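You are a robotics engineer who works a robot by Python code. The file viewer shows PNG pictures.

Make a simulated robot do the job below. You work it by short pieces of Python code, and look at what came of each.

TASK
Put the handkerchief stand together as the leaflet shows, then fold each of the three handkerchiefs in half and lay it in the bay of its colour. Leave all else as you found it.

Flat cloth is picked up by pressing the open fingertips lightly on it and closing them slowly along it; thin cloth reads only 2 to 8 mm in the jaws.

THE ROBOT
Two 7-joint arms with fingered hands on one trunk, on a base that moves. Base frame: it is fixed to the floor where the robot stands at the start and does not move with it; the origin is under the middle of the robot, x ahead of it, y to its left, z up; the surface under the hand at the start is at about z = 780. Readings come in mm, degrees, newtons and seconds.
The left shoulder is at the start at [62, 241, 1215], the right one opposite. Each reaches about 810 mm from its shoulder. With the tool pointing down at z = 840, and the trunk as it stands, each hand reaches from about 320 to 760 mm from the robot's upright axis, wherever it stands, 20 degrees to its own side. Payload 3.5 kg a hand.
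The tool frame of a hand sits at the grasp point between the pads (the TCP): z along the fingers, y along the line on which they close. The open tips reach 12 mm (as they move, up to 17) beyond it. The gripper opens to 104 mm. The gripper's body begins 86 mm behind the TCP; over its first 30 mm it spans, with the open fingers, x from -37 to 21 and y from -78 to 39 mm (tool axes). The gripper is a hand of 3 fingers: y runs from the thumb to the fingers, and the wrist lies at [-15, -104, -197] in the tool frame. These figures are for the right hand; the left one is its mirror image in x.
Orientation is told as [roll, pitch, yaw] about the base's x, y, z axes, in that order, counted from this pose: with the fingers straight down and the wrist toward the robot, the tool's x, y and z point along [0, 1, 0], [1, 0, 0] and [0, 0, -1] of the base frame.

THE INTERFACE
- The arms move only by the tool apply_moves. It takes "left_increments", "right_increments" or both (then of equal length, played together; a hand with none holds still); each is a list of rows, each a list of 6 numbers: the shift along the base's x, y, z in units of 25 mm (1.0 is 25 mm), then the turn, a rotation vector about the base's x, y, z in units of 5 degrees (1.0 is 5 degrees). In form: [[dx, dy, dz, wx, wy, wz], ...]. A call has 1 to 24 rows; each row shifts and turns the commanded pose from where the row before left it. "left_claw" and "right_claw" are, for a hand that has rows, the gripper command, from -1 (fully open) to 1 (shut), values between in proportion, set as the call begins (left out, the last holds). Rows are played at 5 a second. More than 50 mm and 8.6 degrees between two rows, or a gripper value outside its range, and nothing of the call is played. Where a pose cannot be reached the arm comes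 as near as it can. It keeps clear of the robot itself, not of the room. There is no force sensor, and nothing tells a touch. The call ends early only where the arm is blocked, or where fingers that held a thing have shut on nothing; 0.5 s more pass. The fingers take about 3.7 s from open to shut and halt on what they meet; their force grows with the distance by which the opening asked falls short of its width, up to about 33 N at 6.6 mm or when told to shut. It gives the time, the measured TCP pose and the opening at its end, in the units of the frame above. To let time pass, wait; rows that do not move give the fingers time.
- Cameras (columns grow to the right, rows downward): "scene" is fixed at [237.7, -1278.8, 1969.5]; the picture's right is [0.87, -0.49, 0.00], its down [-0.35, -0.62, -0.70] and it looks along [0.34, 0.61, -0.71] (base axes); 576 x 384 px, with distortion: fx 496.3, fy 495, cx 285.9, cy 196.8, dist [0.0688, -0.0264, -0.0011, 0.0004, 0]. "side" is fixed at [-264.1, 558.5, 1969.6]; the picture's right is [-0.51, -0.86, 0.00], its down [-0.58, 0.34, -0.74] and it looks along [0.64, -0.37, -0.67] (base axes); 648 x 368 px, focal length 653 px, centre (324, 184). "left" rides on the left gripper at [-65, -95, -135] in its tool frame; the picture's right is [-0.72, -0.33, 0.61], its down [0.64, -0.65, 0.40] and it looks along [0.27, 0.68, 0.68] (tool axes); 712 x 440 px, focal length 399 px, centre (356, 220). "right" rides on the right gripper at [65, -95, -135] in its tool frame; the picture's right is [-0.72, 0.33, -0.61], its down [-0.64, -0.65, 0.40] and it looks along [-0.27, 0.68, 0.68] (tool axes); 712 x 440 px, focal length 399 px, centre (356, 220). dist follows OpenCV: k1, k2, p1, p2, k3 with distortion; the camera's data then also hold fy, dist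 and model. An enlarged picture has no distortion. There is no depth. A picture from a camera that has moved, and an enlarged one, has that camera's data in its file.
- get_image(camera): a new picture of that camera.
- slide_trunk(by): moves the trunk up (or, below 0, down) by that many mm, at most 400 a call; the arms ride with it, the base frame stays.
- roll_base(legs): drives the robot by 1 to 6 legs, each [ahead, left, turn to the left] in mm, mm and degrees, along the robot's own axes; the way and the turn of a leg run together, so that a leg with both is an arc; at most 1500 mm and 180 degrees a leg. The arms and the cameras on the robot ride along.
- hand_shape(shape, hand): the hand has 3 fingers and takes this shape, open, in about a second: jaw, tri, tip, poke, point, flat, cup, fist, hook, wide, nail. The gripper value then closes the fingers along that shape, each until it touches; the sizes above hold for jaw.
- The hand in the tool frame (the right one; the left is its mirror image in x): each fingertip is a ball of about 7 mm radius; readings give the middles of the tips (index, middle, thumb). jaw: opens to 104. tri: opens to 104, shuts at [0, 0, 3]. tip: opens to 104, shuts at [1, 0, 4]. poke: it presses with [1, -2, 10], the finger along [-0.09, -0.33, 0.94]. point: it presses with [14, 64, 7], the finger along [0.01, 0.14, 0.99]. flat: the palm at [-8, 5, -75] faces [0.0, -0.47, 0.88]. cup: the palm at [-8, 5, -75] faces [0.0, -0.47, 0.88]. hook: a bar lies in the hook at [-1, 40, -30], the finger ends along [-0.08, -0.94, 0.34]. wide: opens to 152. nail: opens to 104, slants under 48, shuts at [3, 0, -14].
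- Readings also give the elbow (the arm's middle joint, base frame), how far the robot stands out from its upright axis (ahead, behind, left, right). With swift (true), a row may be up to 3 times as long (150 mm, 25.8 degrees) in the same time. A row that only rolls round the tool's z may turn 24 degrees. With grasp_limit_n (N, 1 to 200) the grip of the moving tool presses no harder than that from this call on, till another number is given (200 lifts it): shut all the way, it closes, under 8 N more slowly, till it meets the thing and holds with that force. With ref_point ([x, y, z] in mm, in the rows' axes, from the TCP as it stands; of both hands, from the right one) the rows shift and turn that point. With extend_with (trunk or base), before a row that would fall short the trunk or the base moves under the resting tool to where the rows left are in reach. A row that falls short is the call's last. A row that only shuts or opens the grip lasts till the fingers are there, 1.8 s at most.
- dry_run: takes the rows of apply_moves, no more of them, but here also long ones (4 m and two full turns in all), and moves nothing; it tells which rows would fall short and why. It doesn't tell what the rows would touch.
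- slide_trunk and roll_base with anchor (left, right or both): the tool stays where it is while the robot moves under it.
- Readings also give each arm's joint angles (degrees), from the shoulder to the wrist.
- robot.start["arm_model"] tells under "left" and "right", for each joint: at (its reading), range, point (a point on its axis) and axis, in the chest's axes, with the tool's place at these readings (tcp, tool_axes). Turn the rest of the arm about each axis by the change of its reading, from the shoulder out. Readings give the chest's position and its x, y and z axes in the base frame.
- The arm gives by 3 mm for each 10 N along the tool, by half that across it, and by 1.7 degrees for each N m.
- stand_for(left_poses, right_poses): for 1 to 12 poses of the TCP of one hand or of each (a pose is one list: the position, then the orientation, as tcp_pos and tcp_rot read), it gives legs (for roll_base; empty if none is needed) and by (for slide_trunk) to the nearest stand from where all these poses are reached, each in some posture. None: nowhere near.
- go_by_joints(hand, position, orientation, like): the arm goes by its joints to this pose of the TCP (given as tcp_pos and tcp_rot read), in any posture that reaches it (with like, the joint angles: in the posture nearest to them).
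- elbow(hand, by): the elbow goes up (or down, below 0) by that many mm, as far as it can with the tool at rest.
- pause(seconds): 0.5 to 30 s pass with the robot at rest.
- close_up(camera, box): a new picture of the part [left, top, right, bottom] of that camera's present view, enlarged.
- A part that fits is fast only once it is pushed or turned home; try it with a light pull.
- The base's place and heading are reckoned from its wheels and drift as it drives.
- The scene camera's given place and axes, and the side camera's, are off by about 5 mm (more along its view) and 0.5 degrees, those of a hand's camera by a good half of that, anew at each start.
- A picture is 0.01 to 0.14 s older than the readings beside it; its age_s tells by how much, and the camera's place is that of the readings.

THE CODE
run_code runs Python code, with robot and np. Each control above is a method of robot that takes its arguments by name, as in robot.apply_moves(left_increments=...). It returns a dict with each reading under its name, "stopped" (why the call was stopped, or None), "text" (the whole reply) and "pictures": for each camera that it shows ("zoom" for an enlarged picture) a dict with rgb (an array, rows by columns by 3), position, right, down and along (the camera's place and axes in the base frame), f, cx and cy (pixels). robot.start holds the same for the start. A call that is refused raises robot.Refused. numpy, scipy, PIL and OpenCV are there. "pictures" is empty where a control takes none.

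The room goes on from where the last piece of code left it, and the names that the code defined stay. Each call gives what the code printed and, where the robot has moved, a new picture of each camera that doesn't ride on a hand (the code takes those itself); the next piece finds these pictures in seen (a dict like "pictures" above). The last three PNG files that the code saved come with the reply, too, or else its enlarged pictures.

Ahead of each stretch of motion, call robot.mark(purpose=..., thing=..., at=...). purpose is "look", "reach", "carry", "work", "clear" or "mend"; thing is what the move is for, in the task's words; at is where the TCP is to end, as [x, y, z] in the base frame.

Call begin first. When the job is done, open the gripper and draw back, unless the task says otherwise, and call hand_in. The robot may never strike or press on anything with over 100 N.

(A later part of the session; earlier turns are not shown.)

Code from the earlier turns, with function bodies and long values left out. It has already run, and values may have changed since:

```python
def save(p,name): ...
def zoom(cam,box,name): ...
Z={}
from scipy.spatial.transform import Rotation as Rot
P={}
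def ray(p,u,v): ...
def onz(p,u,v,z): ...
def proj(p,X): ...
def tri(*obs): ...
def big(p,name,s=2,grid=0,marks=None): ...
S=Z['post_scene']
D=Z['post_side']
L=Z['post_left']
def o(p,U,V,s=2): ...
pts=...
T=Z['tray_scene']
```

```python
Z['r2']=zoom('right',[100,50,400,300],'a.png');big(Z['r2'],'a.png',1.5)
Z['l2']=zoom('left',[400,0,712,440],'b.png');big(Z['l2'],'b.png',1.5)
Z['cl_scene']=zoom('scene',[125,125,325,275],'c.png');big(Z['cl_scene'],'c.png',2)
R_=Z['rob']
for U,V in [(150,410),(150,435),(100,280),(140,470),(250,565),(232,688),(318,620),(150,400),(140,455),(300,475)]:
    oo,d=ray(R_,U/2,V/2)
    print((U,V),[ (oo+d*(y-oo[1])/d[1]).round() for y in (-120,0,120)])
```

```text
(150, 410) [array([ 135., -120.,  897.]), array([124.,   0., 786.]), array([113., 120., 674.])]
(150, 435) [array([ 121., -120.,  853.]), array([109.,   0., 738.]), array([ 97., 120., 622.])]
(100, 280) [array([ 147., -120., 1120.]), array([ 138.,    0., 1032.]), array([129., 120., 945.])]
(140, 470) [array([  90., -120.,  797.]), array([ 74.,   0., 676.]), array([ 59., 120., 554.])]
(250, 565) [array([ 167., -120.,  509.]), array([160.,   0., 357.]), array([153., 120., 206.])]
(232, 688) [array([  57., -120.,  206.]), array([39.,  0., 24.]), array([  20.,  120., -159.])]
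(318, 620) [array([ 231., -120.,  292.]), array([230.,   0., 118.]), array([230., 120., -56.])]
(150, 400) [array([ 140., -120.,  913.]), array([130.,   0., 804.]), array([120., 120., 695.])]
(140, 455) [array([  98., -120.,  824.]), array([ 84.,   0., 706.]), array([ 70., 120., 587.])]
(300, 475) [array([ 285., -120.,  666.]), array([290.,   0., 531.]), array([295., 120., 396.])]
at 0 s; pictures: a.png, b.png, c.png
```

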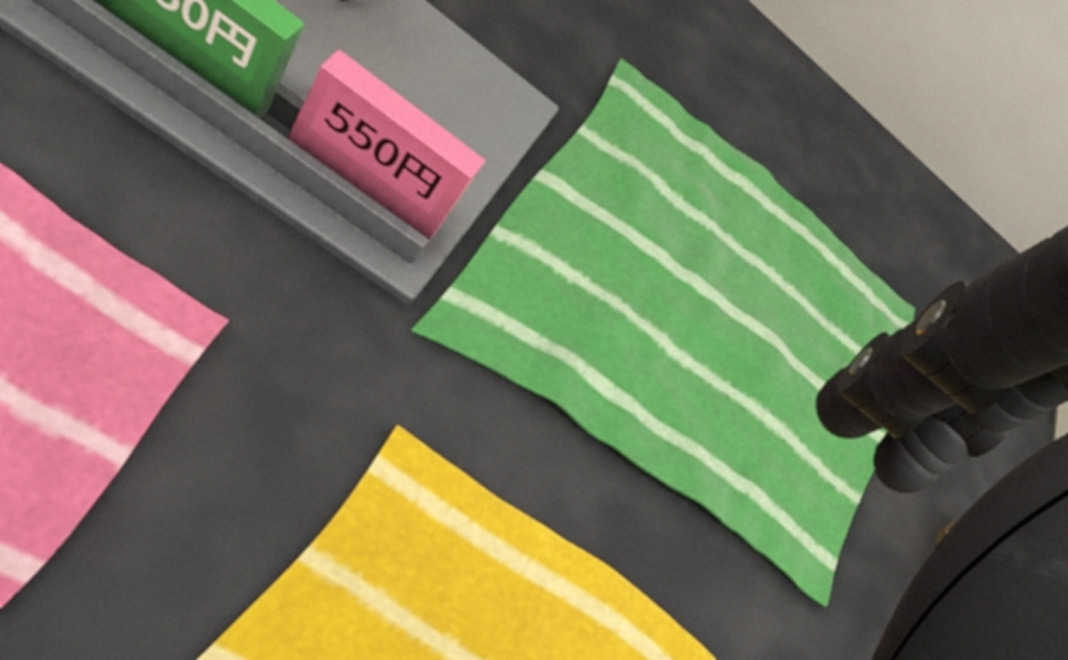

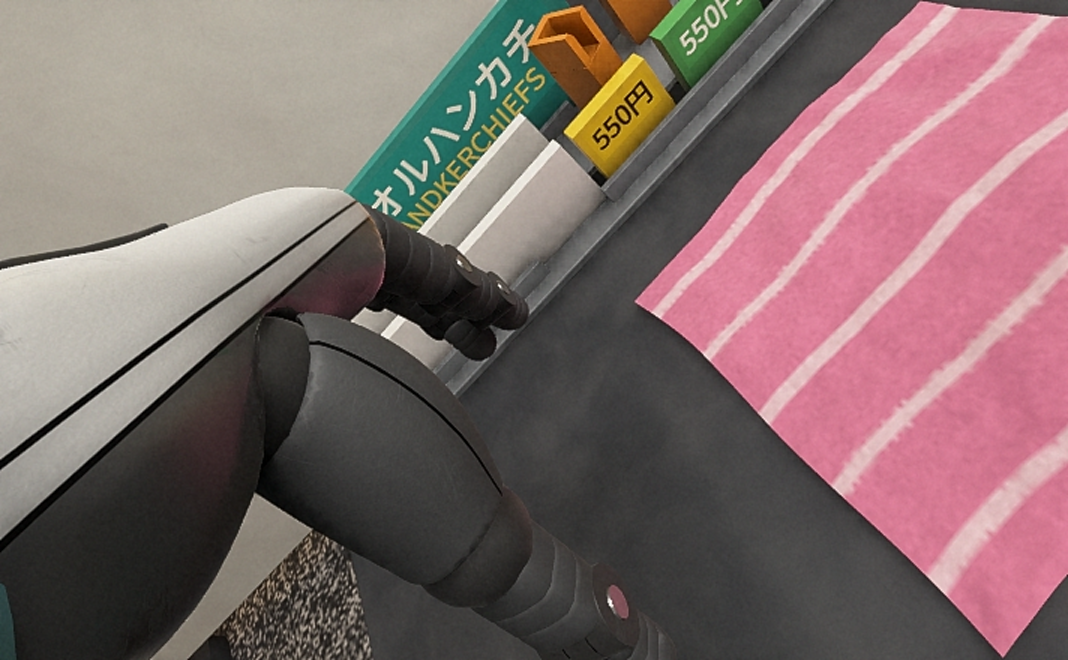

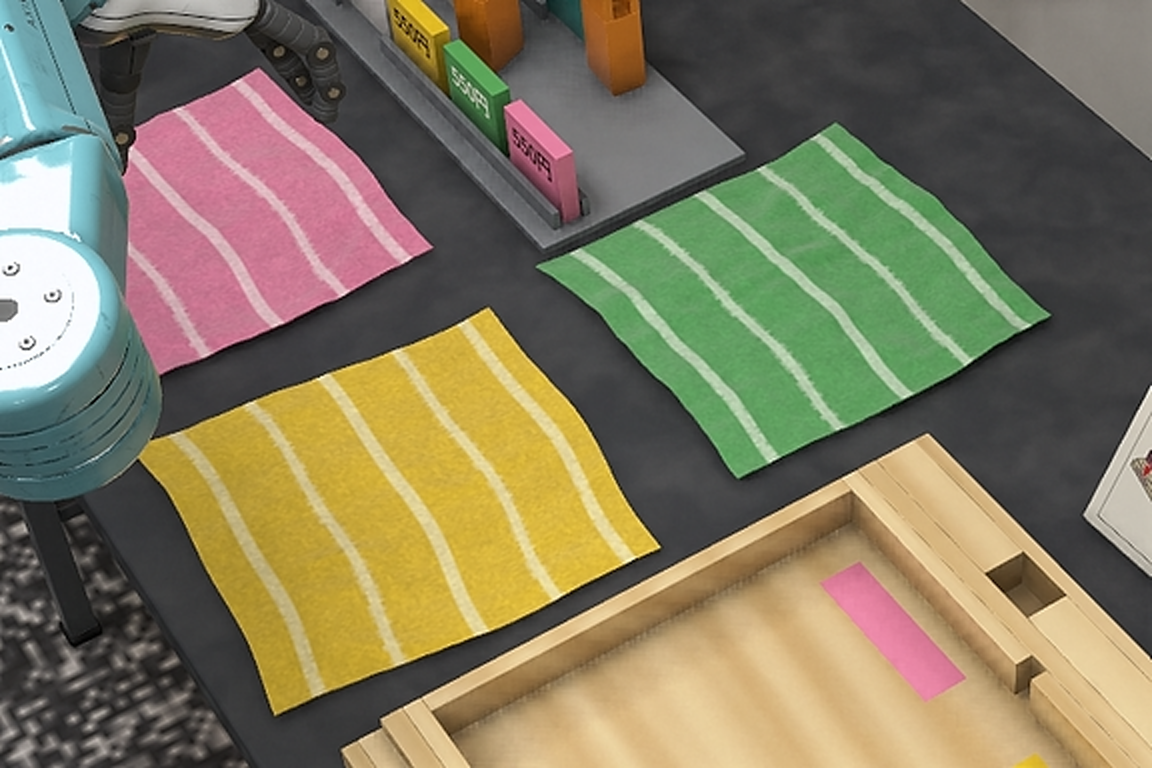

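```python
from scipy.optimize import least_squares
EP=0
for k,p in Z.items():
    for c in P:
        if np.allclose(p['position'],P[c]['position']): p['cam']=c; p['ep']=0
for c in P: P[c]['cam']=c;P[c]['ep']=0
def zoom(cam,box,name=None,s=None):
    r=robot.close_up(camera=cam,box=[int(round(b)) for b in box]); p=r['pictures']['zoom']; p['cam']=cam;p['ep']=EP
    if name: big(p,name,s or (1.5 if cam in('left','right') else 2))
    return p
def pic(cam,name=None,s=1.5):
    p=robot.get_image(camera=cam)['pictures'][cam]; p['cam']=cam;p['ep']=EP
    if name: big(p,name,s)
    return p
Z['s_cl']=zoom('side',[270,135,510,335],'a.png')
Z['s_tr']=zoom('side',[480,75,588,136],'b.png')
Z['s_tr2']=zoom('side',[390,125,498,210],'c.png')
```

```text
at 0 s; pictures: a.png, b.png, c.png
```

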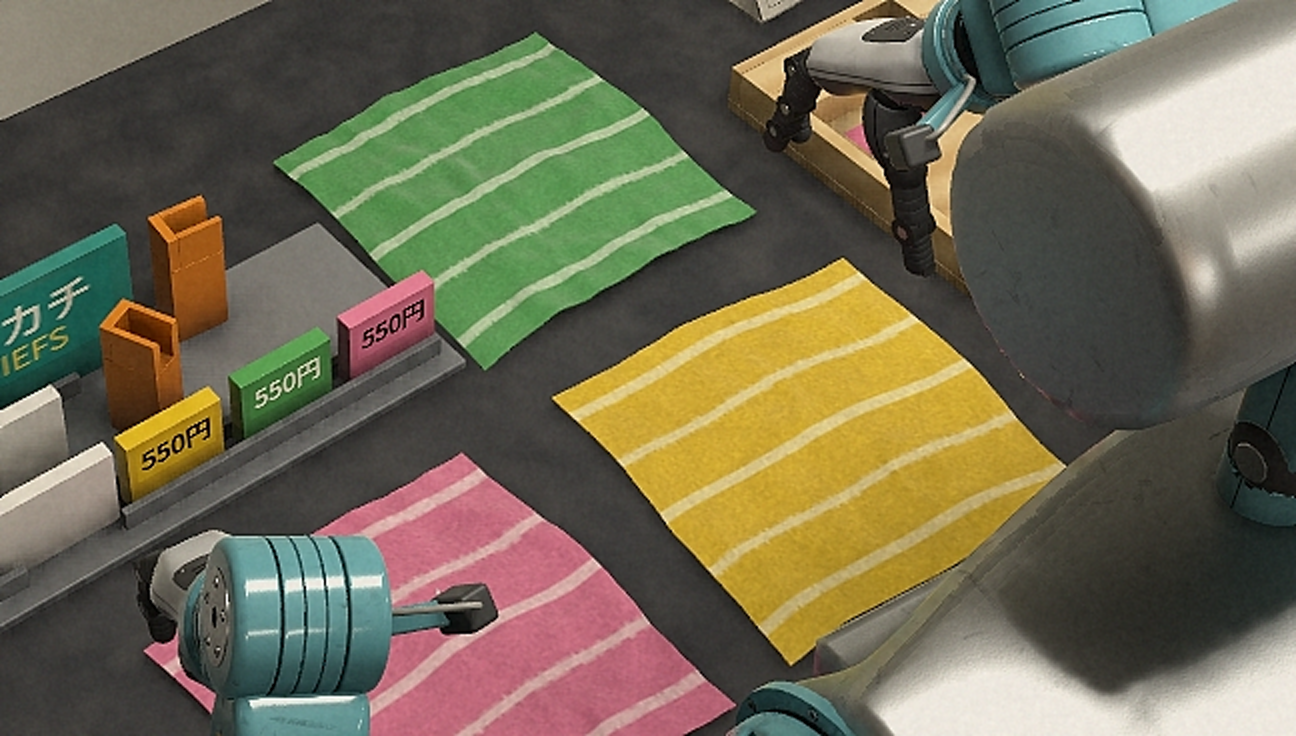

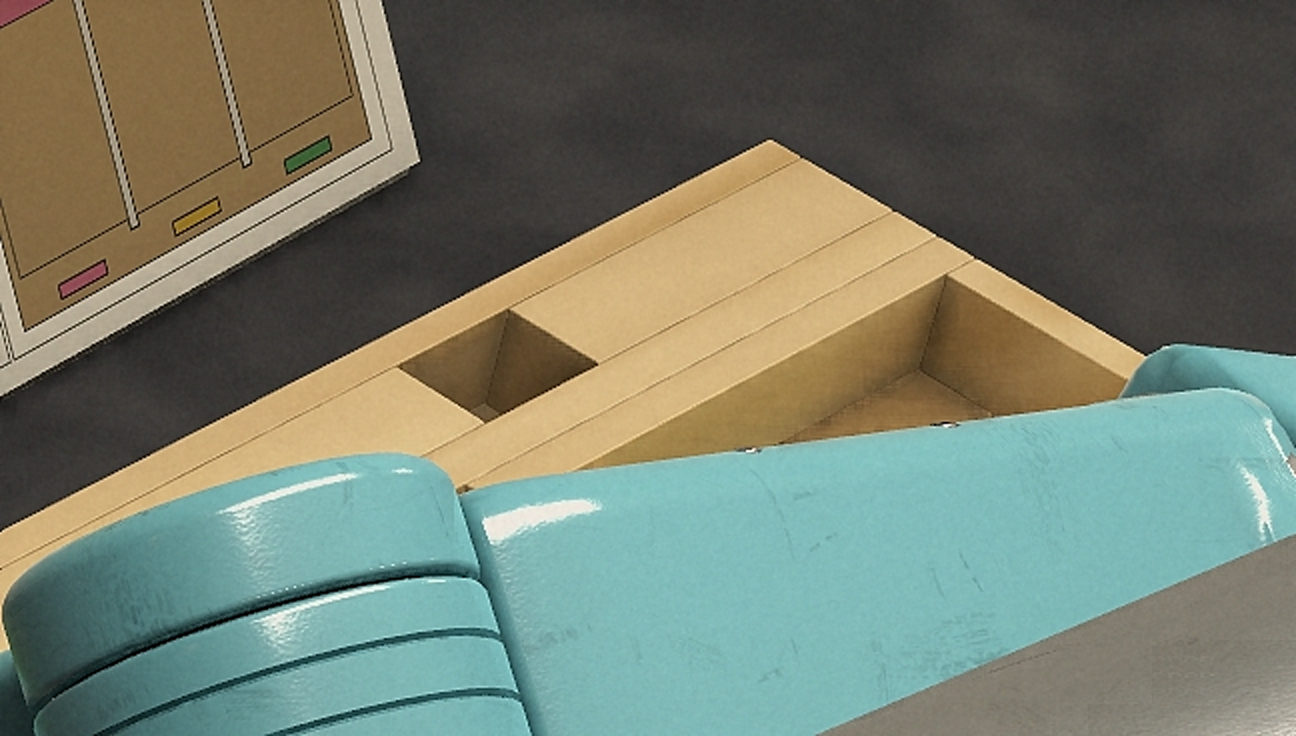

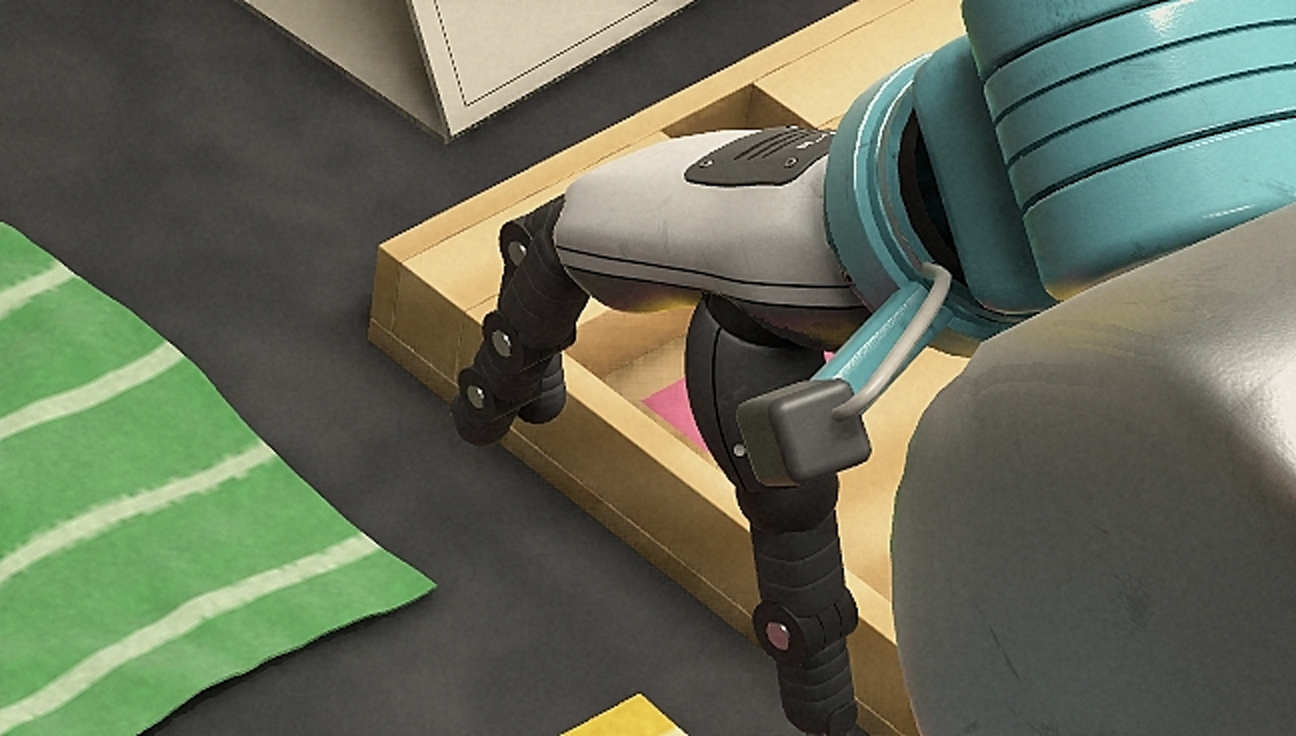

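```python
def Rz(a):
    a=np.radians(a);c,s=np.cos(a),np.sin(a);return np.array([[c,-s,0],[s,c,0],[0,0,1.]])
def rv(v): return Rot.from_rotvec(np.radians(v)).as_matrix()
V={};PRI={}
def par(n,val,sig=None):
    V[n]=np.array(val,float).ravel().copy()
    PRI[n]=(V[n].copy(),np.broadcast_to(np.array(sig if sig is not None else 1e3,float),V[n].shape).copy())
for c in('scene','side'): par('c_'+c,[0]*6,[5,5,8,.5,.5,.5])
for c in('left','right'): par('c_'+c,[0]*6,[2.5,2.5,3,.3,.3,.3])
EPC={0:np.zeros(3)}
def told2true(ep,X,V_=None):
    V_=V_ or V
    if ep==0: return np.array(X,float)
    e=V_['e%d'%ep];c=EPC[ep]
    return (np.array(X,float)-c)@Rz(e[2]).T+c+np.array([e[0],e[1],0])
def true2told(ep,X):
    if ep==0: return np.array(X,float)
    e=V['e%d'%ep];c=EPC[ep]
    return (np.array(X,float)-c-np.array([e[0],e[1],0]))@Rz(e[2])+c
def cc(p,V_=None):
    V_=V_ or V
    R=np.stack([p['right'],p['down'],p['along']],1).astype(float)
    U_,_,W_=np.linalg.svd(R);R=U_@W_
    c=V_['c_'+p['cam']]
    pos=np.array(p['position'])+R@c[:3];R=R@rv(c[3:])
    if p['cam'] in('left','right') and p['ep']!=0:
        pos=told2true(p['ep'],pos,V_);R=Rz(V_['e%d'%p['ep']][2])@R
    q=dict(p);q.update(position=pos,right=R[:,0],down=R[:,1],along=R[:,2]);return q
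OBS=[]
def ob(name,p,U,Vv,s=None,sig=1.0):
    s=s or (1.5 if p['cam'] in('left','right') else 2)
    OBS.append((name,p,U/s,Vv/s,sig))
RR=Z['rack_right'];R2=Z['r2'];L2=Z['l2'];CS=Z['cl_scene'];SC=Z['s_cl']
pts['pink top FL']+= [o(RR,646,286,1.5)];pts['pink top BL']+=[o(RR,671,263,1.5)];pts['pink top FR']+=[o(RR,862,448,1.5)];pts['pink top BR']+=[o(RR,882,423,1.5)]
pts['green top FL']+=[o(RR,345,61,1.5)];pts['green top BL']+=[o(RR,379,40,1.5)];pts['green top FR']+=[o(RR,598,247,1.5)];pts['green top BR']+=[o(RR,622,225,1.5)]
pts['yel top FR']+=[o(RR,290,15,1.5)];pts['plate BR']+=[o(RR,989,346,1.5)];pts['A bottom front']+=[o(RR,683,192,1.5)]
pts.update({
'gBL':[o(CS,835,122),o(SC,274,162),o(R2,621,58,1.5)],
'gBR':[o(CS,1051,316),o(SC,537,32)],
'gFR':[o(CS,738,478),o(SC,756,211),o(R2,827,606,1.5)],
'gFL':[o(CS,536,266),o(SC,485,370),o(R2,412,329,1.5)],
'yBL':[o(CS,488,307),o(SC,552,398),o(R2,397,425,1.5)],
'yBR':[o(CS,660,548),o(SC,844,258)],
'yFL':[o(CS,137,443),o(SC,791,665)],
'pBR':[o(CS,433,247),o(SC,463,453),o(R2,229,321,1.5),o(L2,919,1,1.5)],
'pBL':[o(CS,258,68),o(SC,144,651),o(L2,635,302,1.5)],
'trBL':[o(Z['t1'],349,43),o(Z['s_tr2'],379,245)],
'trBR':[o(Z['t2'],926,584),o(Z['s_tr'],771,139)],
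'hR_BR':[o(Z['t2'],606,308),o(Z['s_tr'],510,310)],
'hR_BL':[o(Z['t2'],502,206),o(Z['s_tr'],398,366)],
'hR_FR':[o(Z['t2'],531,359),o(Z['s_tr'],598,364)],
'hL_BR':[o(Z['t1'],609,349),o(Z['s_tr2'],752,83)],
'inBR':[o(Z['t2'],716,685),o(Z['s_tr'],946,275)],
})
for k,v in pts.items():
    par('P'+k,tri(*v)[0])
    for p,u,w in v: OBS.append(('P'+k,p,u,w,1.0))
CONS=[]
tz=['trBL','trBR','hR_BR','hR_BL','hR_FR','hL_BR','inBR']
par('ztop',[820]);par('ztag',[843])
CONS.append(lambda V:[(V['P'+k][2]-V['ztop'][0])/0.3 for k in tz])
CONS.append(lambda V:[(V['P'+k][2]-V['ztag'][0])/0.4 for k in pts if k.startswith(('pink top','green top','yel top'))])
def solve(names,fun,loss='soft_l1',**kw):
    idx=np.cumsum([0]+[len(V[n]) for n in names])
    def un(x):
        W=dict(V)
        for i,n in enumerate(names):W[n]=x[idx[i]:idx[i+1]]
        return W
    def f(x):
        W=un(x)
        return np.concatenate([fun(W)]+[(W[n]-PRI[n][0])/PRI[n][1] for n in names])
    r=least_squares(f,np.concatenate([V[n] for n in names]),loss=loss,x_scale='jac',f_scale=2,**kw)
    W=un(r.x)
    for n in names:V[n]=W[n].copy()
    sd=np.sqrt(np.diag(np.linalg.pinv(r.jac.T@r.jac)))
    return {n:sd[idx[i]:idx[i+1]] for i,n in enumerate(names)}
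def fobs(W):
    cache={};out=[]
    for n,p,u,v,s in OBS:
        if id(p) not in cache: cache[id(p)]=cc(p,W)
        out.append((proj(cache[id(p)],W[n])[0]-(u,v))/s)
    return np.concatenate(out+[np.array(c(W)) for c in CONS])
np.set_printoptions(precision=2,suppress=True,linewidth=160)
sd=solve(list(V),fobs)
for n in V: print(n,V[n],sd[n])
r=fobs(V);print(np.sqrt(np.mean(r**2)),np.abs(r).max())
```

```text
c_scene [ 0.54 -1.06 -4.43  0.36  0.15  0.41] [4.31 4.16 6.64 0.16 0.15 0.18]
c_side [ 0.74 -0.01  5.06 -0.22  0.07  0.11] [3.61 3.8  5.29 0.16 0.14 0.14]
c_left [-0.24  0.39 -1.4  -0.02  0.04 -0.16] [2.05 2.11 2.32 0.25 0.23 0.18]
c_right [-0.55 -0.25  1.22 -0.11  0.12 -0.15] [1.98 1.94 2.26 0.2  0.19 0.16]
Ppink top FL [678.97  43.38 851.5 ] [2.83 2.21 2.8 ]
Ppink top FR [687.31 -25.43 851.33] [2.84 2.21 2.79]
Ppink top BR [700.26 -23.79 851.48] [2.88 2.22 2.79]
Ppink top BL [691.79  45.04 851.55] [2.87 2.23 2.8 ]
Pgreen top FL [668.47 127.6  851.41] [2.8  2.28 2.79]
Pgreen top FR [677.44  58.31 851.25] [2.83 2.23 2.8 ]
Pgreen top BR [690.12  60.2  851.4 ] [2.87 2.24 2.8 ]
Pgreen top BL [681.61 129.12 851.55] [2.85 2.31 2.8 ]
Pyel top FL [658.13 212.31 851.36] [2.86 2.37 2.81]
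Pyel top FR [667.5  142.66 851.33] [2.81 2.3  2.79]
Pyel top BR [679.98 144.37 851.41] [2.88 2.32 2.81]
Pyel top BL [671.36 213.48 851.58] [2.9  2.4  2.82]
PA back-left(+x) [801.84 123.8  887.63] [3.2  2.48 2.9 ]
PA back-left(-x) [774.64 122.37 887.28] [3.11 2.44 2.87]
PA open(+x) [803.7   84.28 887.82] [3.18 2.46 2.89]
PA open(-x) [776.42  83.38 887.82] [3.09 2.41 2.86]
PB back L [729.46 192.77 886.95] [3.04 2.44 2.83]
PB back R [742.72 169.85 887.64] [3.05 2.43 2.84]
Pdiv1 top FR [657.83 220.8  854.86] [2.91 2.39 2.85]
Pdiv1 top BR [669.39 222.14 854.38] [2.94 2.41 2.87]
Pdiv2 top FR [717.16 228.29 854.13] [3.08 2.5  2.94]
Psign top FR [784.54 147.25 899.55] [3.15 2.48 2.86]
Psign top BR [795.77 148.48 899.76] [3.19 2.5  2.88]
Pplate BR [832.83 -17.36 788.71] [3.37 2.49 3.16]
PA bottom front [777.28  83.46 792.99] [3.23 2.44 3.14]
PgBL [904.71 -19.89 789.9 ] [3.84 2.7  3.47]
PgBR [ 934.63 -267.85  788.41] [3.94 3.11 3.56]
PgFR [ 685.61 -293.67  787.5 ] [3.1  2.7  3.09]
PgFL [655.99 -46.5  784.19] [3.01 2.27 3.24]
PyBL [610.47 -70.26 786.48] [2.87 2.21 3.2 ]
PyBR [ 617.88 -319.6   784.67] [3.04 2.75 3.22]
PyFL [362.16 -76.23 785.46] [2.71 2.53 3.43]
PpBR [601.44   4.92 784.88] [2.75 2.2  3.06]
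PpBL [562.78 251.33 788.06] [2.95 2.49 3.36]
PtrBL [ 792.56 -346.82  821.38] [3.27 2.81 3.  ]
PtrBR [ 846.49 -886.91  821.44] [4.1  4.49 3.04]
PhR_BR [ 824.78 -776.9   821.32] [3.85 4.07 3.03]
PhR_BL [ 820.27 -735.66  821.41] [3.78 3.92 3.02]
PhR_FR [ 796.68 -779.71  821.31] [3.77 4.04 3.02]
PhL_BR [ 797.26 -500.47  821.33] [3.42 3.19 3.01]
PinBR [ 780.01 -882.05  821.29] [3.89 4.39 3.03]
ztop [821.35] [3.01]
ztag [851.43] [2.79]
0.3773701288788534 1.6205739676551332
at 0 s; pictures: none, as the robot has not moved
```

```python
def Z_(p,U,Vv,z,s=None):
    s=s or (1.5 if p['cam'] in('left','right') else 2)
    return onz(cc(p),U/s,Vv/s,z)
print('leg',Z_(CS,80,640,0),Z_(CS,100,632,0),Z_(CS,62,628,0))
print('edge',Z_(R_,163,206,781),Z_(R_,520,766,781),Z_(Z['t3'],550,745,781),Z_(Z['t3'],80,5,781),'back',Z_(R_,522,78,781),Z_(R_,1150,598,781))
RS=Z['rack_scene'];RD=Z['rack_side']
for k,a,b in [('sign FL',(223,37),(152,158)),('sign BL',(232,32),(146,152)),('div2 FL',(148,48),(97,262)),('div2 BL',(157,44),(91,255)),('div1 FL',(103,64),(119,298)),('div1 BL',(112,60),(114,291))]:
    print(k,tri((cc(RS),*a),(cc(RD),*b)))
AM=robot.start['arm_model']
R0=np.array([[0,1,0],[1,0,0],[0,0,-1.]]).T
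def Rtool(rpy): return Rot.from_euler('xyz',rpy,degrees=True).as_matrix()@R0
def rpy_of(R): return Rot.from_matrix(R@R0.T).as_euler('xyz',degrees=True)
def fk(h,q):
    m=AM[h];R=np.eye(3);t=np.zeros(3);js=[]
    for i in range(7):
        a=np.array(m['axis'][i]);a=a/np.linalg.norm(a);p=np.array(m['point'][i])
        js.append(R@p+t)
        Ri=rv(a*(q[i]-m['at'][i]));t=R@(p-Ri@p)+t;R=R@Ri
    return R@np.array(m['tcp'])+t,R@np.array(m['tool_axes']).T,np.array(js)
def chest(st,dz=0,pitch=6.78):
    Rb=Rz(st[2]);return np.array([st[0],st[1],0])+Rb@np.array([37.2,0,1217.7+dz]),Rb@rv([0,pitch,0])
def ik(h,pos,rpy,st,dz=0,q0=None,w=0.02):
    c,Rc=chest(st,dz);pt=Rc.T@(np.array(pos,float)-c);Rt=Rc.T@Rtool(rpy)
    rg=np.array(AM[h]['range']);q0=np.array(q0 if q0 is not None else [60,35,-40,70,30,-70,40.])
    def f(q):
        p,R,_=fk(h,q);return np.r_[p-pt,3*np.degrees(Rot.from_matrix(R@Rt.T).as_rotvec()),w*(q-q0)]
    r=least_squares(f,np.clip(q0,rg[:,0]+3,rg[:,1]-3),bounds=(rg[:,0]+2,rg[:,1]-2))
    return r.x.round(0),round(float(np.linalg.norm(r.fun[:6])),1)
for dz in (0,-100):
  for st in [(100,0,5),(100,-100,5),(90,100,5),(90,100,20),(85,180,25),(85,250,15)]:
    print(dz,st,'A',ik('left',[789,103,900],[0,0,2.6],st,dz),'B',ik('right',[719,171,900],[0,0,119.5],st,dz))
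```

```text
leg [316.5  491.32   0.  ] [336.82 491.41   0.  ] [305.44 515.12   0.  ]
edge [258.43 528.01 781.  ] [ 379.43 -742.06  781.  ] [ 384.47 -736.25  781.  ] [ 341.79 -267.68  781.  ] back [1012.07  606.24  781.  ] [1170.5 -938.3  781. ]
sign FL (array([747.7, 442.3, 899.7]), [0.9, 0.9])
sign BL (array([760.1, 445.4, 900.3]), [0.1, 0.1])
div2 FL (array([678. , 535.5, 855.1]), [0.3, 0.3])
div2 BL (array([690.7, 538.5, 855.1]), [0.1, 0.1])
div1 FL (array([618.8, 529. , 855.7]), [1.7, 1.7])
div1 BL (array([630.6, 531. , 856. ]), [1.0, 1.0])
0 (100, 0, 5) A (array([ 75.,  -7., -50.,  29.,  24., -57.,  32.]), 0.0) B (array([ 80., -20., -31.,  11.,  61., -67., -95.]), 70.6)
0 (100, -100, 5) A (array([ 71.,   7., -48.,  43.,  30., -59.,  25.]), 0.0) B (array([ 83., -21., -89.,  18., 117., -47., -88.]), 106.5)
0 (90, 100, 5) A (array([ 82., -21., -77.,  12.,  43., -44.,  43.]), 23.3) B (array([  81.,  -12.,  -29.,   11.,   60.,  -77., -101.]), 50.6)
0 (90, 100, 20) A (array([ 79., -21., -90.,  32.,  42., -37.,  56.]), 77.6) B (array([  80.,    3.,  -23.,   12.,   59.,  -87., -100.]), 11.9)
0 (85, 180, 25) A (array([ 75., -21., -90.,  44.,  29., -33.,  68.]), 137.5) B (array([ 68.,  23., -27.,  38.,  71., -98., -94.]), 0.1)
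0 (85, 250, 15) A (array([ 77., -21., -90.,  40.,  31., -36.,  72.]), 127.9) B (array([  80.,   12.,  -23.,   12.,   60.,  -96., -111.]), 7.9)
-100 (100, 0, 5) A (array([ 81.,  -4., -49.,  41.,  28., -71.,  32.]), 0.0) B (array([ 89., -21., -28.,  11.,  62., -76., -89.]), 63.5)
-100 (100, -100, 5) A (array([ 78.,   9., -46.,  51.,  33., -72.,  25.]), 0.0) B (array([ 93., -21., -89.,  19., 122., -54., -83.]), 98.0)
-100 (90, 100, 5) A (array([ 93., -21., -82.,  13.,  57., -55.,  39.]), 14.3) B (array([ 90., -12., -26.,  11.,  60., -86., -95.]), 44.0)
-100 (90, 100, 20) A (array([ 91., -21., -90.,  35.,  54., -44.,  52.]), 67.4) B (array([ 90.,   3., -22.,  12.,  59., -97., -94.]), 4.9)
-100 (85, 180, 25) A (array([ 87., -21., -90.,  48.,  42., -38.,  65.]), 126.9) B (array([  74.,   26.,  -26.,   47.,   75., -107.,  -82.]), 0.0)
-100 (85, 250, 15) A (array([ 88., -21., -90.,  43.,  43., -41.,  69.]), 117.0) B (array([  89.,   12.,  -23.,   13.,   60., -106., -104.]), 0.9)
at 0 s; pictures: none, as the robot has not moved
```

```python
from scipy.interpolate import PchipInterpolator
ST=dict(robot.start)
def upd(r):
    for k,v in r.items():
        if k not in('pictures','text'): ST[k]=v
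    return r
def pose(h): return np.array(ST[h+'_tcp_pos'],float),Rtool(ST[h+'_tcp_rot'])
def Ry_tool(yaw,tilt=0): return Rtool([0,0,yaw])@rv([0,tilt,0])
def claw(w): return float(np.clip(1-w/52.,-1,1))
def curve(p0,R0_,wps,rad=35):
    # polyline with rounded corners; wps: (pos,R)
    Ps=[np.array(p0,float)]+[np.array(w[0],float) for w in wps];Rs=[R0_]
    for w in wps: Rs.append(Rs[-1] if w[1] is None else w[1])
    Rr=[np.zeros(3)]
    for i in range(1,len(Rs)): Rr.append(np.degrees(Rot.from_matrix(Rs[i]@Rs[i-1].T).as_rotvec()))
    seg=[max(np.linalg.norm(Ps[i]-Ps[i-1]),np.linalg.norm(Rr[i])*5.6,1e-3) for i in range(1,len(Ps))]
    s=np.r_[0,np.cumsum(seg)]
    def at(t):
        t=np.clip(t,0,s[-1]);i=min(np.searchsorted(s,t,side='right'),len(Ps)-1);a=(t-s[i-1])/seg[i-1]
        return Ps[i-1]+a*(Ps[i]-Ps[i-1]),rv(a*Rr[i])@Rs[i-1]
    def sm(t):
        for i in range(1,len(Ps)-1):
            r=min(rad,seg[i-1]/2,seg[i]/2)
            if abs(t-s[i])<r:
                a=(t-s[i]+r)/(2*r);pa,Ra=at(s[i]-r);pb,Rb=at(s[i]+r)
                w=lambda R:np.degrees(Rot.from_matrix(R@Rs[i].T).as_rotvec())
                return (1-a)**2*pa+2*a*(1-a)*Ps[i]+a*a*pb, rv((1-a)**2*w(Ra)+a*a*w(Rb))@Rs[i]
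        return at(t)
    return sm,s[-1]
def prof(n,e0=2,e1=3):
    v=np.ones(n)
    for i in range(n):
        v[i]=min(1,(i+1)/(e0+1),(n-i)/(e1+1))
    return np.r_[0,np.cumsum(v)]/v.sum()
def nrows(Lg,step,e0=2,e1=3):
    n=1
    while np.diff(prof(n,e0,e1)).max()*Lg>step: n+=1
    return n
def rows_of(poses):
    out=[]
    for (pa,Ra),(pb,Rb) in zip(poses[:-1],poses[1:]):
        out.append([float(x) for x in np.r_[(pb-pa)/25,np.degrees(Rot.from_matrix(Rb@Ra.T).as_rotvec())/5]])
    return out
def plan(left=None,right=None,step=46,n=None,rad=35,start=None,e0=2,e1=3,delay=None):
    cv={}
    for h,w in(('left',left),('right',right)):
        if w: cv[h]=curve(*((start or {}).get(h) or pose(h)),w,rad)
    delay=delay or {}
    n=n or max(nrows(c[1],step,e0,e1)+delay.get(h,0) for h,c in cv.items())
    return {h+'_increments':[[0.]*6]*delay.get(h,0)+rows_of([c[0](t*c[1]) for t in prof(n-delay.get(h,0),e0,e1)]) for h,c in cv.items()}
def show(r=None):
    for h in('left','right'):
        print(h,ST[h+'_tcp_pos'],ST[h+'_tcp_rot'],'w',ST[h+'_width'],'q',ST[h+'_joint angles'],'elb',ST[h+'_elbow'])
    print('t',ST['time_s'],'base',ST['robot x, y, heading'],'chest',ST['chest position'],'stopped',ST['stopped'])
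def play(rows,**kw):
    n=len(next(iter(rows.values())))
    k=int(np.ceil(n/24));m=int(np.ceil(n/k))
    for i in range(0,n,m):
        r=upd(robot.apply_moves(**{a:b[i:i+m] for a,b in rows.items()},**kw))
        if r['stopped']: print('STOPPED',r['text']);break
    return r
def to_here(st,pos,R):
    b=ST['robot x, y, heading'];Rr=Rz(b[2]-st[2])
    return Rr@(np.array(pos,float)-[st[0],st[1],0])+[b[0],b[1],0],Rr@R
def dry(h,wps,st=None):
    if st is not None: wps=[to_here(st,*w) for w in wps]
    rows=plan(**{h:wps},n=24,e0=0,e1=0)
    return robot.dry_run(**rows)['text']
Apos=np.array([789.1,103.5,868]);Bpos=np.array([719,171.5,868])
for st in [(95,0,10),(95,-30,15),(100,-60,20),(100,0,5)]:
  for tilt in (-20,-30):
    RB=Ry_tool(119.7,tilt)
    print(st,tilt,RB[:,2],'A',ik('left',Apos,[0,0,2.6],st),'B',ik('right',Bpos,rpy_of(RB),st))
```

```text
(95, 0, 10) -20 [ 0.3   0.17 -0.94] A (array([ 76., -18., -50.,  11.,  24., -41.,  29.]), 18.9) B (array([  75.,  -15.,  -26.,   11.,   60.,  -60., -110.]), 25.6)
(95, 0, 10) -30 [ 0.43  0.25 -0.87] A (array([ 76., -18., -50.,  11.,  24., -41.,  29.]), 18.9) B (array([  74.,  -15.,  -23.,   12.,   61.,  -57., -118.]), 7.6)
(95, -30, 15) -20 [ 0.3   0.17 -0.94] A (array([ 76., -20., -51.,  11.,  25., -38.,  26.]), 30.1) B (array([  75.,  -13.,  -25.,   11.,   59.,  -59., -107.]), 21.3)
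(95, -30, 15) -30 [ 0.43  0.25 -0.87] A (array([ 76., -20., -51.,  11.,  25., -38.,  26.]), 30.1) B (array([  74.,  -13.,  -23.,   12.,   61.,  -56., -115.]), 3.0)
(100, -60, 20) -20 [ 0.3   0.17 -0.94] A (array([ 76., -21., -57.,  11.,  32., -35.,  23.]), 38.9) B (array([  76.,  -11.,  -25.,   12.,   59.,  -59., -105.]), 15.0)
(100, -60, 20) -30 [ 0.43  0.25 -0.87] A (array([ 76., -21., -57.,  11.,  32., -35.,  23.]), 38.9) B (array([  68.,   -6.,  -32.,   27.,   64.,  -57., -104.]), 0.1)
(100, 0, 5) -20 [ 0.3   0.17 -0.94] A (array([ 76., -13., -48.,  14.,  24., -47.,  29.]), 0.4) B (array([  75.,  -20.,  -28.,   11.,   60.,  -57., -110.]), 36.8)
(100, 0, 5) -30 [ 0.43  0.25 -0.87] A (array([ 76., -13., -48.,  14.,  24., -47.,  29.]), 0.4) B (array([  73.,  -20.,  -25.,   11.,   61.,  -54., -118.]), 19.0)
at 0 s; pictures: none, as the robot has not moved
```

```python
for x in (740,770,800,830,860,900,950):
    print(x,dry('left',[([x,240,870],Rtool([0,0,0]))]))
    r=robot.stand_for(left_poses=[[x,240,870,0,0,0]]);print('   ',r['text'].replace('\n',' '), ik('left',[x,240,870],[0,0,0],(5.3,-1.3,-.2)))
```

```text
740 left hand would fall short: row 24 (row 24: the arm is stretched; short by 9.0 mm and 0.0 degrees; the last pose is in reach with the trunk moved by -150.0 mm; with extend_with the robot looks for a place from which the rows are in reach)
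left fingertips at the last pose, as now bent (base frame): [[798.0, 234.0, 867.0], [799.0, 251.0, 866.0], [681.0, 240.0, 868.0]]
    legs: [[75.0, 0.0, 0.0]] by: -100.0 (array([ 78.,   5., -39.,  12.,  36., -41.,   4.]), 6.2)
770 left hand would fall short: row 22, 23, 24 (row 22: the arm is stretched; short by 7.0 mm and 0.0 degrees; the last pose is in reach with the trunk moved by -200.0 mm; with extend_with the robot looks for a place from which the rows are in reach)
left fingertips at the last pose, as now bent (base frame): [[829.0, 234.0, 867.0], [830.0, 251.0, 866.0], [712.0, 240.0, 868.0]]
    legs: [[75.0, 0.0, 0.0]] by: -200.0 (array([ 77.,   5., -42.,  11.,  37., -36.,   6.]), 27.7)
800 left hand would fall short: row 21, 22, 23, 24 (row 21: the arm is stretched; short by 16.0 mm and 0.0 degrees; the last pose is in reach with the trunk moved by -150.0 mm; with extend_with the robot looks for a place from which the rows are in reach)
left fingertips at the last pose, as now bent (base frame): [[858.0, 234.0, 867.0], [859.0, 251.0, 866.0], [741.0, 240.0, 868.0]]
    legs: [[150.0, 0.0, 0.0]] by: -100.0 (array([ 77.,   5., -46.,  11.,  39., -31.,   8.]), 50.1)
830 left hand would fall short: row 19, 20, 21, 22, 23, 24 (row 19: the arm is stretched; short by 5.0 mm and 0.0 degrees; the last pose is in reach with the trunk moved by -250.0 mm; with extend_with the robot looks for a place from which the rows are in reach)
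left fingertips at the last pose, as now bent (base frame): [[889.0, 234.0, 867.0], [890.0, 251.0, 866.0], [772.0, 240.0, 868.0]]
    legs: [[225.0, 0.0, 0.0]] by: -100.0 (array([ 77.,   5., -52.,  11.,  42., -27.,  12.]), 73.4)
860 left hand would fall short: row 18, 19, 20, 21, 22, 23, 24 (row 18: the arm is stretched; short by 8.0 mm and 0.0 degrees; no clear posture reaches the last pose from here; it does with the base 100.0 mm ahead and 0.0 to the left and the trunk moved by -150.0; with extend_with the robot looks for a place from which the rows are in reach)
left fingertips at the last pose, as now bent (base frame): [[918.0, 234.0, 867.0], [919.0, 251.0, 866.0], [801.0, 240.0, 868.0]]
    legs: [[225.0, 0.0, 0.0]] by: -100.0 (array([ 77.,   5., -54.,  11.,  41., -24.,  15.]), 97.5)
900 left hand would fall short: row 17, 18, 19, 20, 21, 22, 23, 24 (row 17: the arm is stretched; short by 16.0 mm and 0.0 degrees; no clear posture reaches the last pose from here; it does with the base 100.0 mm ahead and 0.0 to the left and the trunk moved by -300.0; with extend_with the robot looks for a place from which the rows are in reach)
left fingertips at the last pose, as now bent (base frame): [[958.0, 234.0, 867.0], [959.0, 251.0, 866.0], [841.0, 240.0, 868.0]]
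    legs: [[225.0, 0.0, 0.0], [0.0, 0.0, -15.0]] by: -100.0 (array([ 78.,   6., -63.,  11.,  44., -20.,  21.]), 130.6)
950 left hand would fall short: row 15, 16, 17, 18, 19, 20, 21, 22, 23, 24 (row 15: the arm is stretched; short by 5.0 mm and 0.0 degrees; no clear posture reaches the last pose from here; it does with the base 200.0 mm ahead and 0.0 to the left and the trunk moved by -150.0; with extend_with the robot looks for a place from which the rows are in reach)
left fingertips at the last pose, as now bent (base frame): [[1009.0, 234.0, 867.0], [1010.0, 251.0, 866.0], [892.0, 240.0, 868.0]]
    legs: [[225.0, 0.0, 0.0], [0.0, 0.0, -15.0]] by: -100.0 (array([ 78.,   5., -60.,  11.,  36., -17.,  26.]), 173.3)
at 0 s; pictures: scene, side
```

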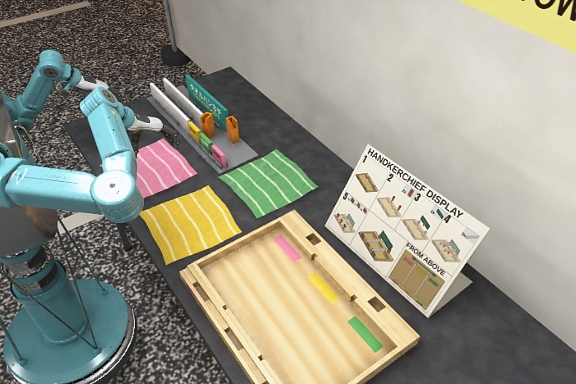

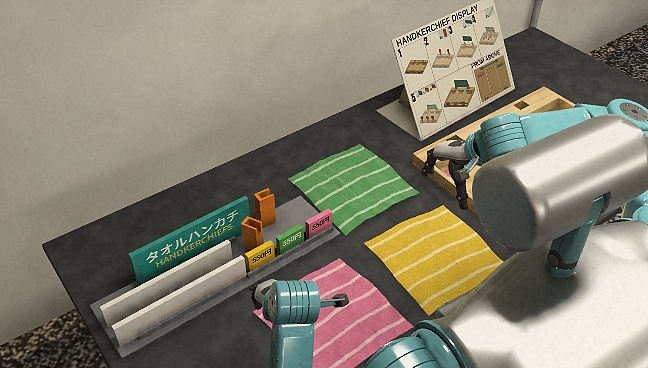

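```python
def drive(x,y,hd,**kw):
    global EP
    b=ST['robot x, y, heading'];d=Rz(-b[2])@np.array([x-b[0],y-b[1],0.]);a=hd-b[2]
    # leg is an arc: chord = Rz(a/2)*way*sinc
    h=np.radians(a)/2;k=1 if abs(h)<1e-6 else h/np.sin(h)
    w=Rz(-a/2)@d*k
    r=upd(robot.roll_base(legs=[[float(w[0]),float(w[1]),float(a)]],**kw))
    b2=ST['robot x, y, heading'];c=np.array([b2[0],b2[1],0.])
    sh=told2true(EP,c)-c;th=V['e%d'%EP][2] if EP else 0
    EP+=1;EPC[EP]=c;par('e%d'%EP,[sh[0],sh[1],th],[15,15,1.5])
    if r['stopped']: print(r['text'])
    return r
robot.mark(purpose='reach',thing='post',at=[789,103,868])
r=drive(92,0,8);show()
rows=plan(left=[([660,230,1110],Rtool([0,0,2.6]))],right=[([600,-90,1120],Ry_tool(60,-8))])
print(robot.dry_run(**rows)['text'])
play(rows,left_claw=claw(52),right_claw=claw(52));show()
r=upd(robot.slide_trunk(by=-150));show();print(r['text'])
```

```text
left [435.7, 325.7, 958.7] [0.0, 0.1, 8.5] w 103.6 q [13.6, 27.2, -0.2, 143.2, 24.5, -108.3, 22.8] elb [151.0, 394.0, 952.0]
right [551.3, -78.0, 1064.2] [0.0, 0.0, 8.4] w 103.6 q [91.4, 44.4, -73.7, 130.4, 58.0, -97.2, 79.6] elb [442.0, -382.0, 1201.0]
t 1.4 base [84.7, 3.2, 8.5] chest [127.7, 8.4, 1217.6] stopped None
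every row is in reach
left fingertips at the last pose, as now bent (base frame): [[718.0, 227.0, 1107.0], [718.0, 244.0, 1106.0], [601.0, 227.0, 1108.0]]
right fingertips at the last pose, as now bent (base frame): [[624.0, -37.0, 1117.0], [639.0, -45.0, 1118.0], [570.0, -141.0, 1118.0]]
left [659.8, 230.1, 1110.1] [-0.1, 0.0, 2.8] w 51.4 q [76.8, 19.6, -39.9, 89.6, 38.4, -101.3, 34.4] elb [377.0, 373.0, 1137.0]
right [600.1, -90.2, 1120.5] [-8.1, -0.3, 60.1] w 51.8 q [94.0, 50.9, -66.4, 112.2, 83.5, -74.8, 7.1] elb [423.0, -411.0, 1217.0]
t 3.5 base [85.0, 3.2, 8.5] chest [127.5, 8.2, 1217.7] stopped None
left [659.7, 230.5, 961.6] [0.1, 0.1, 2.4] w 51.8 q [77.1, 15.6, -29.3, 103.7, 31.3, -114.6, 32.2] elb [421.0, 364.0, 946.0]
right [599.3, -89.8, 970.8] [-8.0, 0.0, 60.0] w 51.8 q [86.1, 48.2, -43.4, 124.1, 78.6, -90.2, 13.0] elb [474.0, -397.0, 1012.0]
t 6.0 base [85.0, 3.2, 8.5] chest [179.4, 16.0, 1068.0] stopped None
time_s: 6.0
left_tcp_pos: [659.7, 230.5, 961.6]
left_tcp_rot: [0.1, 0.1, 2.4]
left_width: 51.8
left_shape: jaw
left_fingertips: [[-6.1, 32.6, 3.5], [11.0, 33.0, 3.7], [-0.7, -34.0, 3.1]]
left_joint angles: [77.1, 15.6, -29.3, 103.7, 31.3, -114.6, 32.2]
left_elbow: [421.0, 364.0, 946.0]
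right_tcp_pos: [599.3, -89.8, 970.8]
right_tcp_rot: [-8.0, 0.0, 60.0]
right_width: 51.8
right_shape: jaw
right_fingertips: [[5.8, 32.4, 4.8], [-11.6, 33.2, 3.7], [-0.3, -34.0, 2.8]]
right_joint angles: [86.1, 48.2, -43.4, 124.1, 78.6, -90.2, 13.0]
right_elbow: [474.0, -397.0, 1012.0]
trunk travel left (down, up): [-162.0, 592.0]
robot x, y, heading: [85.0, 3.2, 8.5]
stands out: [670.0, 240.0, 380.0, 530.0]
chest position: [179.4, 16.0, 1068.0]
chest axes: [[0.954, 0.1422, -0.2639], [-0.1474, 0.9891, 0.0], [0.261, 0.0389, 0.9645]]
at 6 s; pictures: scene, side
```

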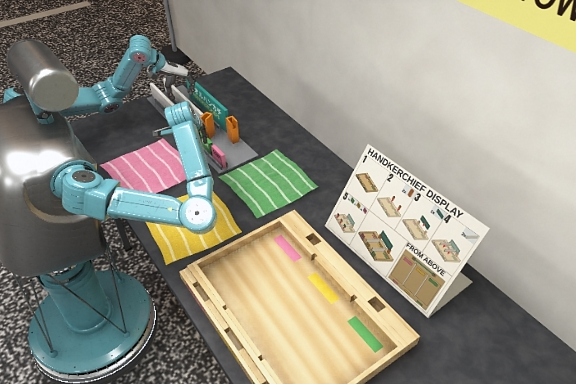

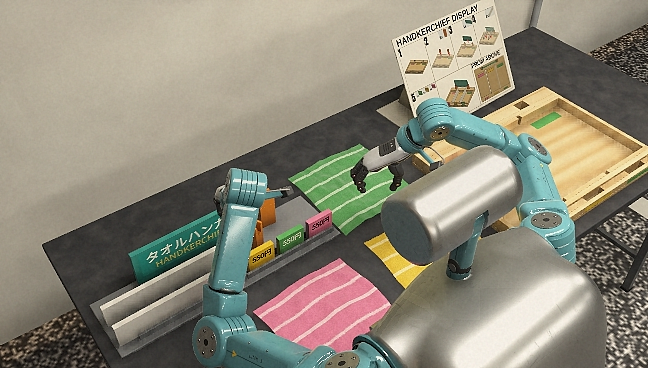

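```python
def chest(st,dz=0,pitch=15.3):
    Rb=Rz(st[2]);return np.array([st[0],st[1],0])+Rb@np.array([95.3,0,1068]),Rb@rv([0,pitch,0])
H={}
H['l1']=pic('left','a.png');H['r1']=pic('right','b.png')
Z['s_tray']=zoom('side',[470,80,648,230],'c.png')
zt=V['ztop'][0]
hl=[Z_(Z['t1'],*u,zt) for u in [(457,306),(527,267),(609,349),(537,390)]]
hr=[Z_(Z['t2'],*u,zt) for u in [(428,254),(502,206),(606,308),(531,359)]]
O=(np.mean(hl,0)+np.mean(hr,0))/2;d=np.mean(hl,0)-np.mean(hr,0);yaw=np.degrees(np.arctan2(-d[0],d[1]));print(O,yaw)
loc=lambda X:(np.array(X)-O)@Rz(yaw)
print(loc(hl),loc(hr))
t1,t2,t3=Z['t1'],Z['t2'],Z['t3']
for n,p,us,z in [('backL',t1,[(349,43),(188,130),(207,151)],zt),('slotBL',t1,[(516,476),(544,461),(572,491),(544,507)],zt),('slotBR',t2,[(271,209),(302,189),(335,223),(304,243)],zt),('backR',t2,[(926,584),(716,685),(747,716)],zt),
  ('frontL',t3,[(289,65),(335,39),(349,55)],zt),('slotFL',t3,[(501,307),(521,295),(535,317),(515,329)],zt),('slotFR',t3,[(713,608),(735,594),(752,619),(731,633)],zt),
  ('strip',t3,[(243,99),(322,175),(349,158),(422,264),(395,281),(511,448),(539,430),(626,555),(597,574),(732,766),(760,748)],zt-10),
  ('pink',t1,[(147,326),(221,285),(421,504),(346,548)],zt-28),('green',t2,[(232,447),(313,393),(581,686),(499,745)],zt-28)]:
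    print(n,np.array([loc(Z_(p,*u,z)) for u in us])[:,:2].round(1).tolist())
```

```text
[ 794.68 -619.51  821.35] 5.730940700980538
[[-13.98 159.6    0.  ]
 [ 13.86 159.66   0.  ]
 [ 14.26 118.01   0.  ]
 [-14.14 117.98   0.  ]] [[ -14.2  -117.88    0.  ]
 [  13.5  -118.1     0.  ]
 [  14.4  -159.64    0.  ]
 [ -13.7  -159.63    0.  ]]
backL [[25.2, 271.7], [-40.6, 270.5], [-40.8, 259.4]]
slotBL [[-39.9, 94.9], [-29.4, 94.6], [-29.5, 80.5], [-40.2, 80.5]]
slotBR [[-40.5, -81.0], [-28.9, -81.0], [-28.8, -95.0], [-40.2, -95.0]]
backR [[25.0, -271.0], [-41.0, -259.9], [-40.6, -270.9]]
frontL [[-355.9, 269.8], [-330.6, 270.9], [-329.6, 258.4]]
slotFL [[-340.6, 94.2], [-330.1, 94.5], [-330.8, 81.0], [-341.2, 80.8]]
slotFR [[-341.5, -81.6], [-330.7, -81.7], [-331.1, -95.0], [-341.5, -95.1]]
strip [[-380.9, 272.0], [-370.6, 211.0], [-355.7, 212.3], [-356.2, 140.9], [-370.6, 140.1], [-370.3, 36.2], [-355.9, 36.7], [-356.1, -35.7], [-370.6, -36.0], [-369.8, -138.4], [-356.5, -138.6]]
pink [[-85.6, 229.2], [-56.3, 229.6], [-56.6, 120.2], [-85.6, 119.9]]
green [[-86.0, -121.5], [-56.3, -121.6], [-56.5, -230.9], [-86.0, -230.9]]
at 6 s; pictures: a.png, b.png, c.png
```

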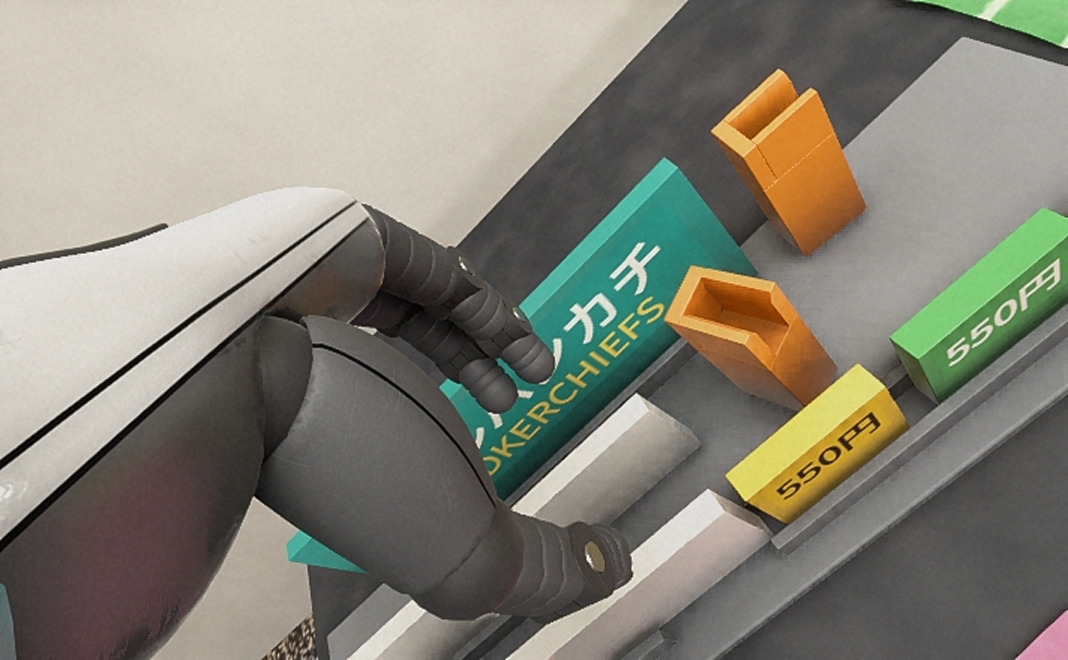

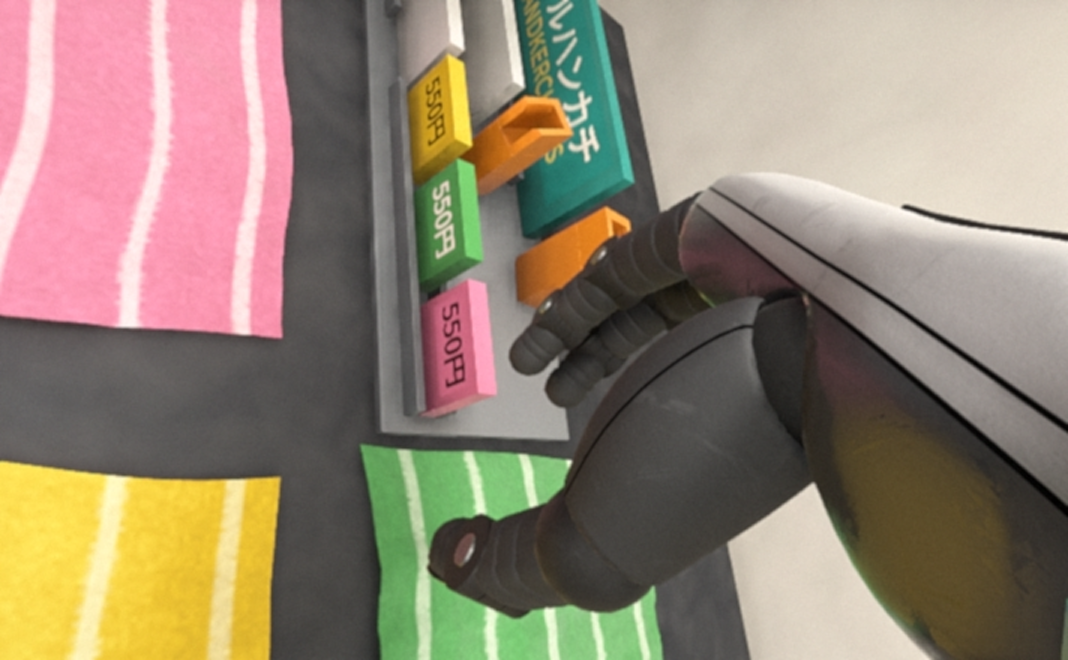

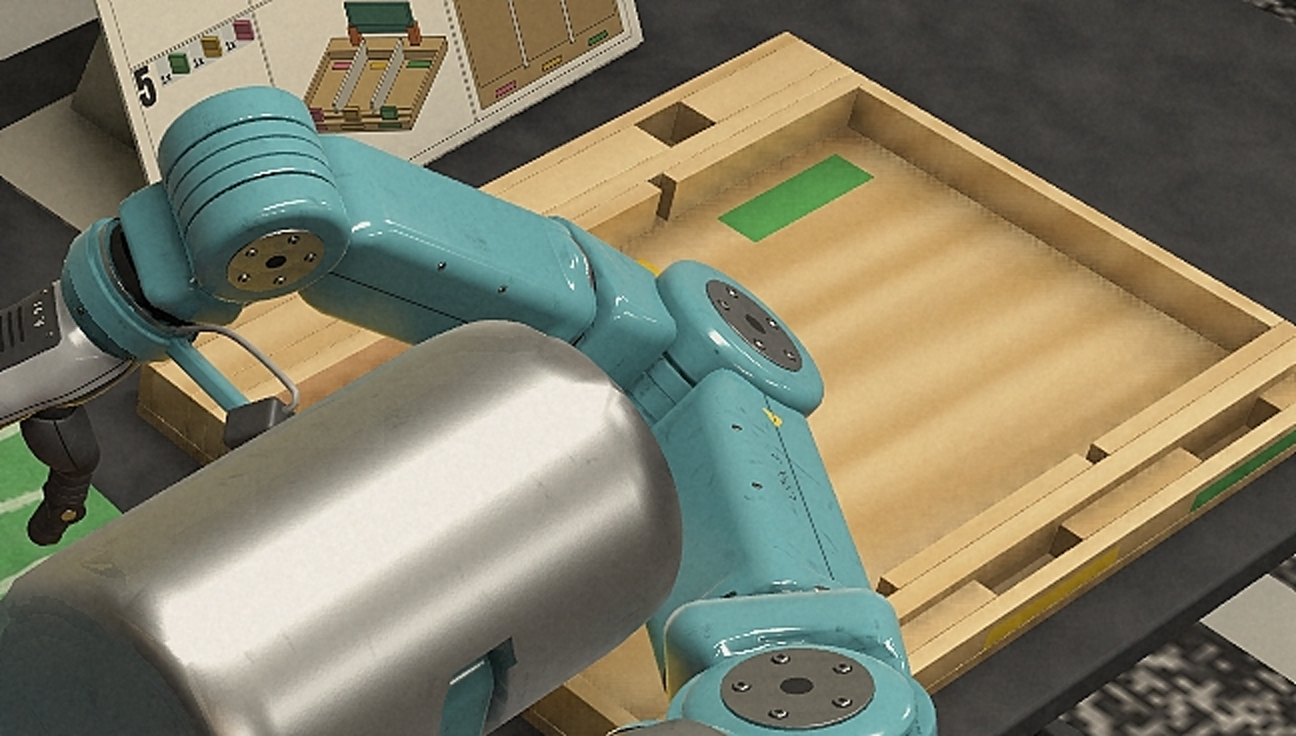

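```python
H['l1z']=zoom('left',[430,30,640,300],'a.png')
H['l1y']=zoom('left',[455,40,605,180],'b.png')
H['r1z']=zoom('right',[240,20,460,300],'c.png')
```

```text
at 6 s; pictures: a.png, b.png, c.png
```

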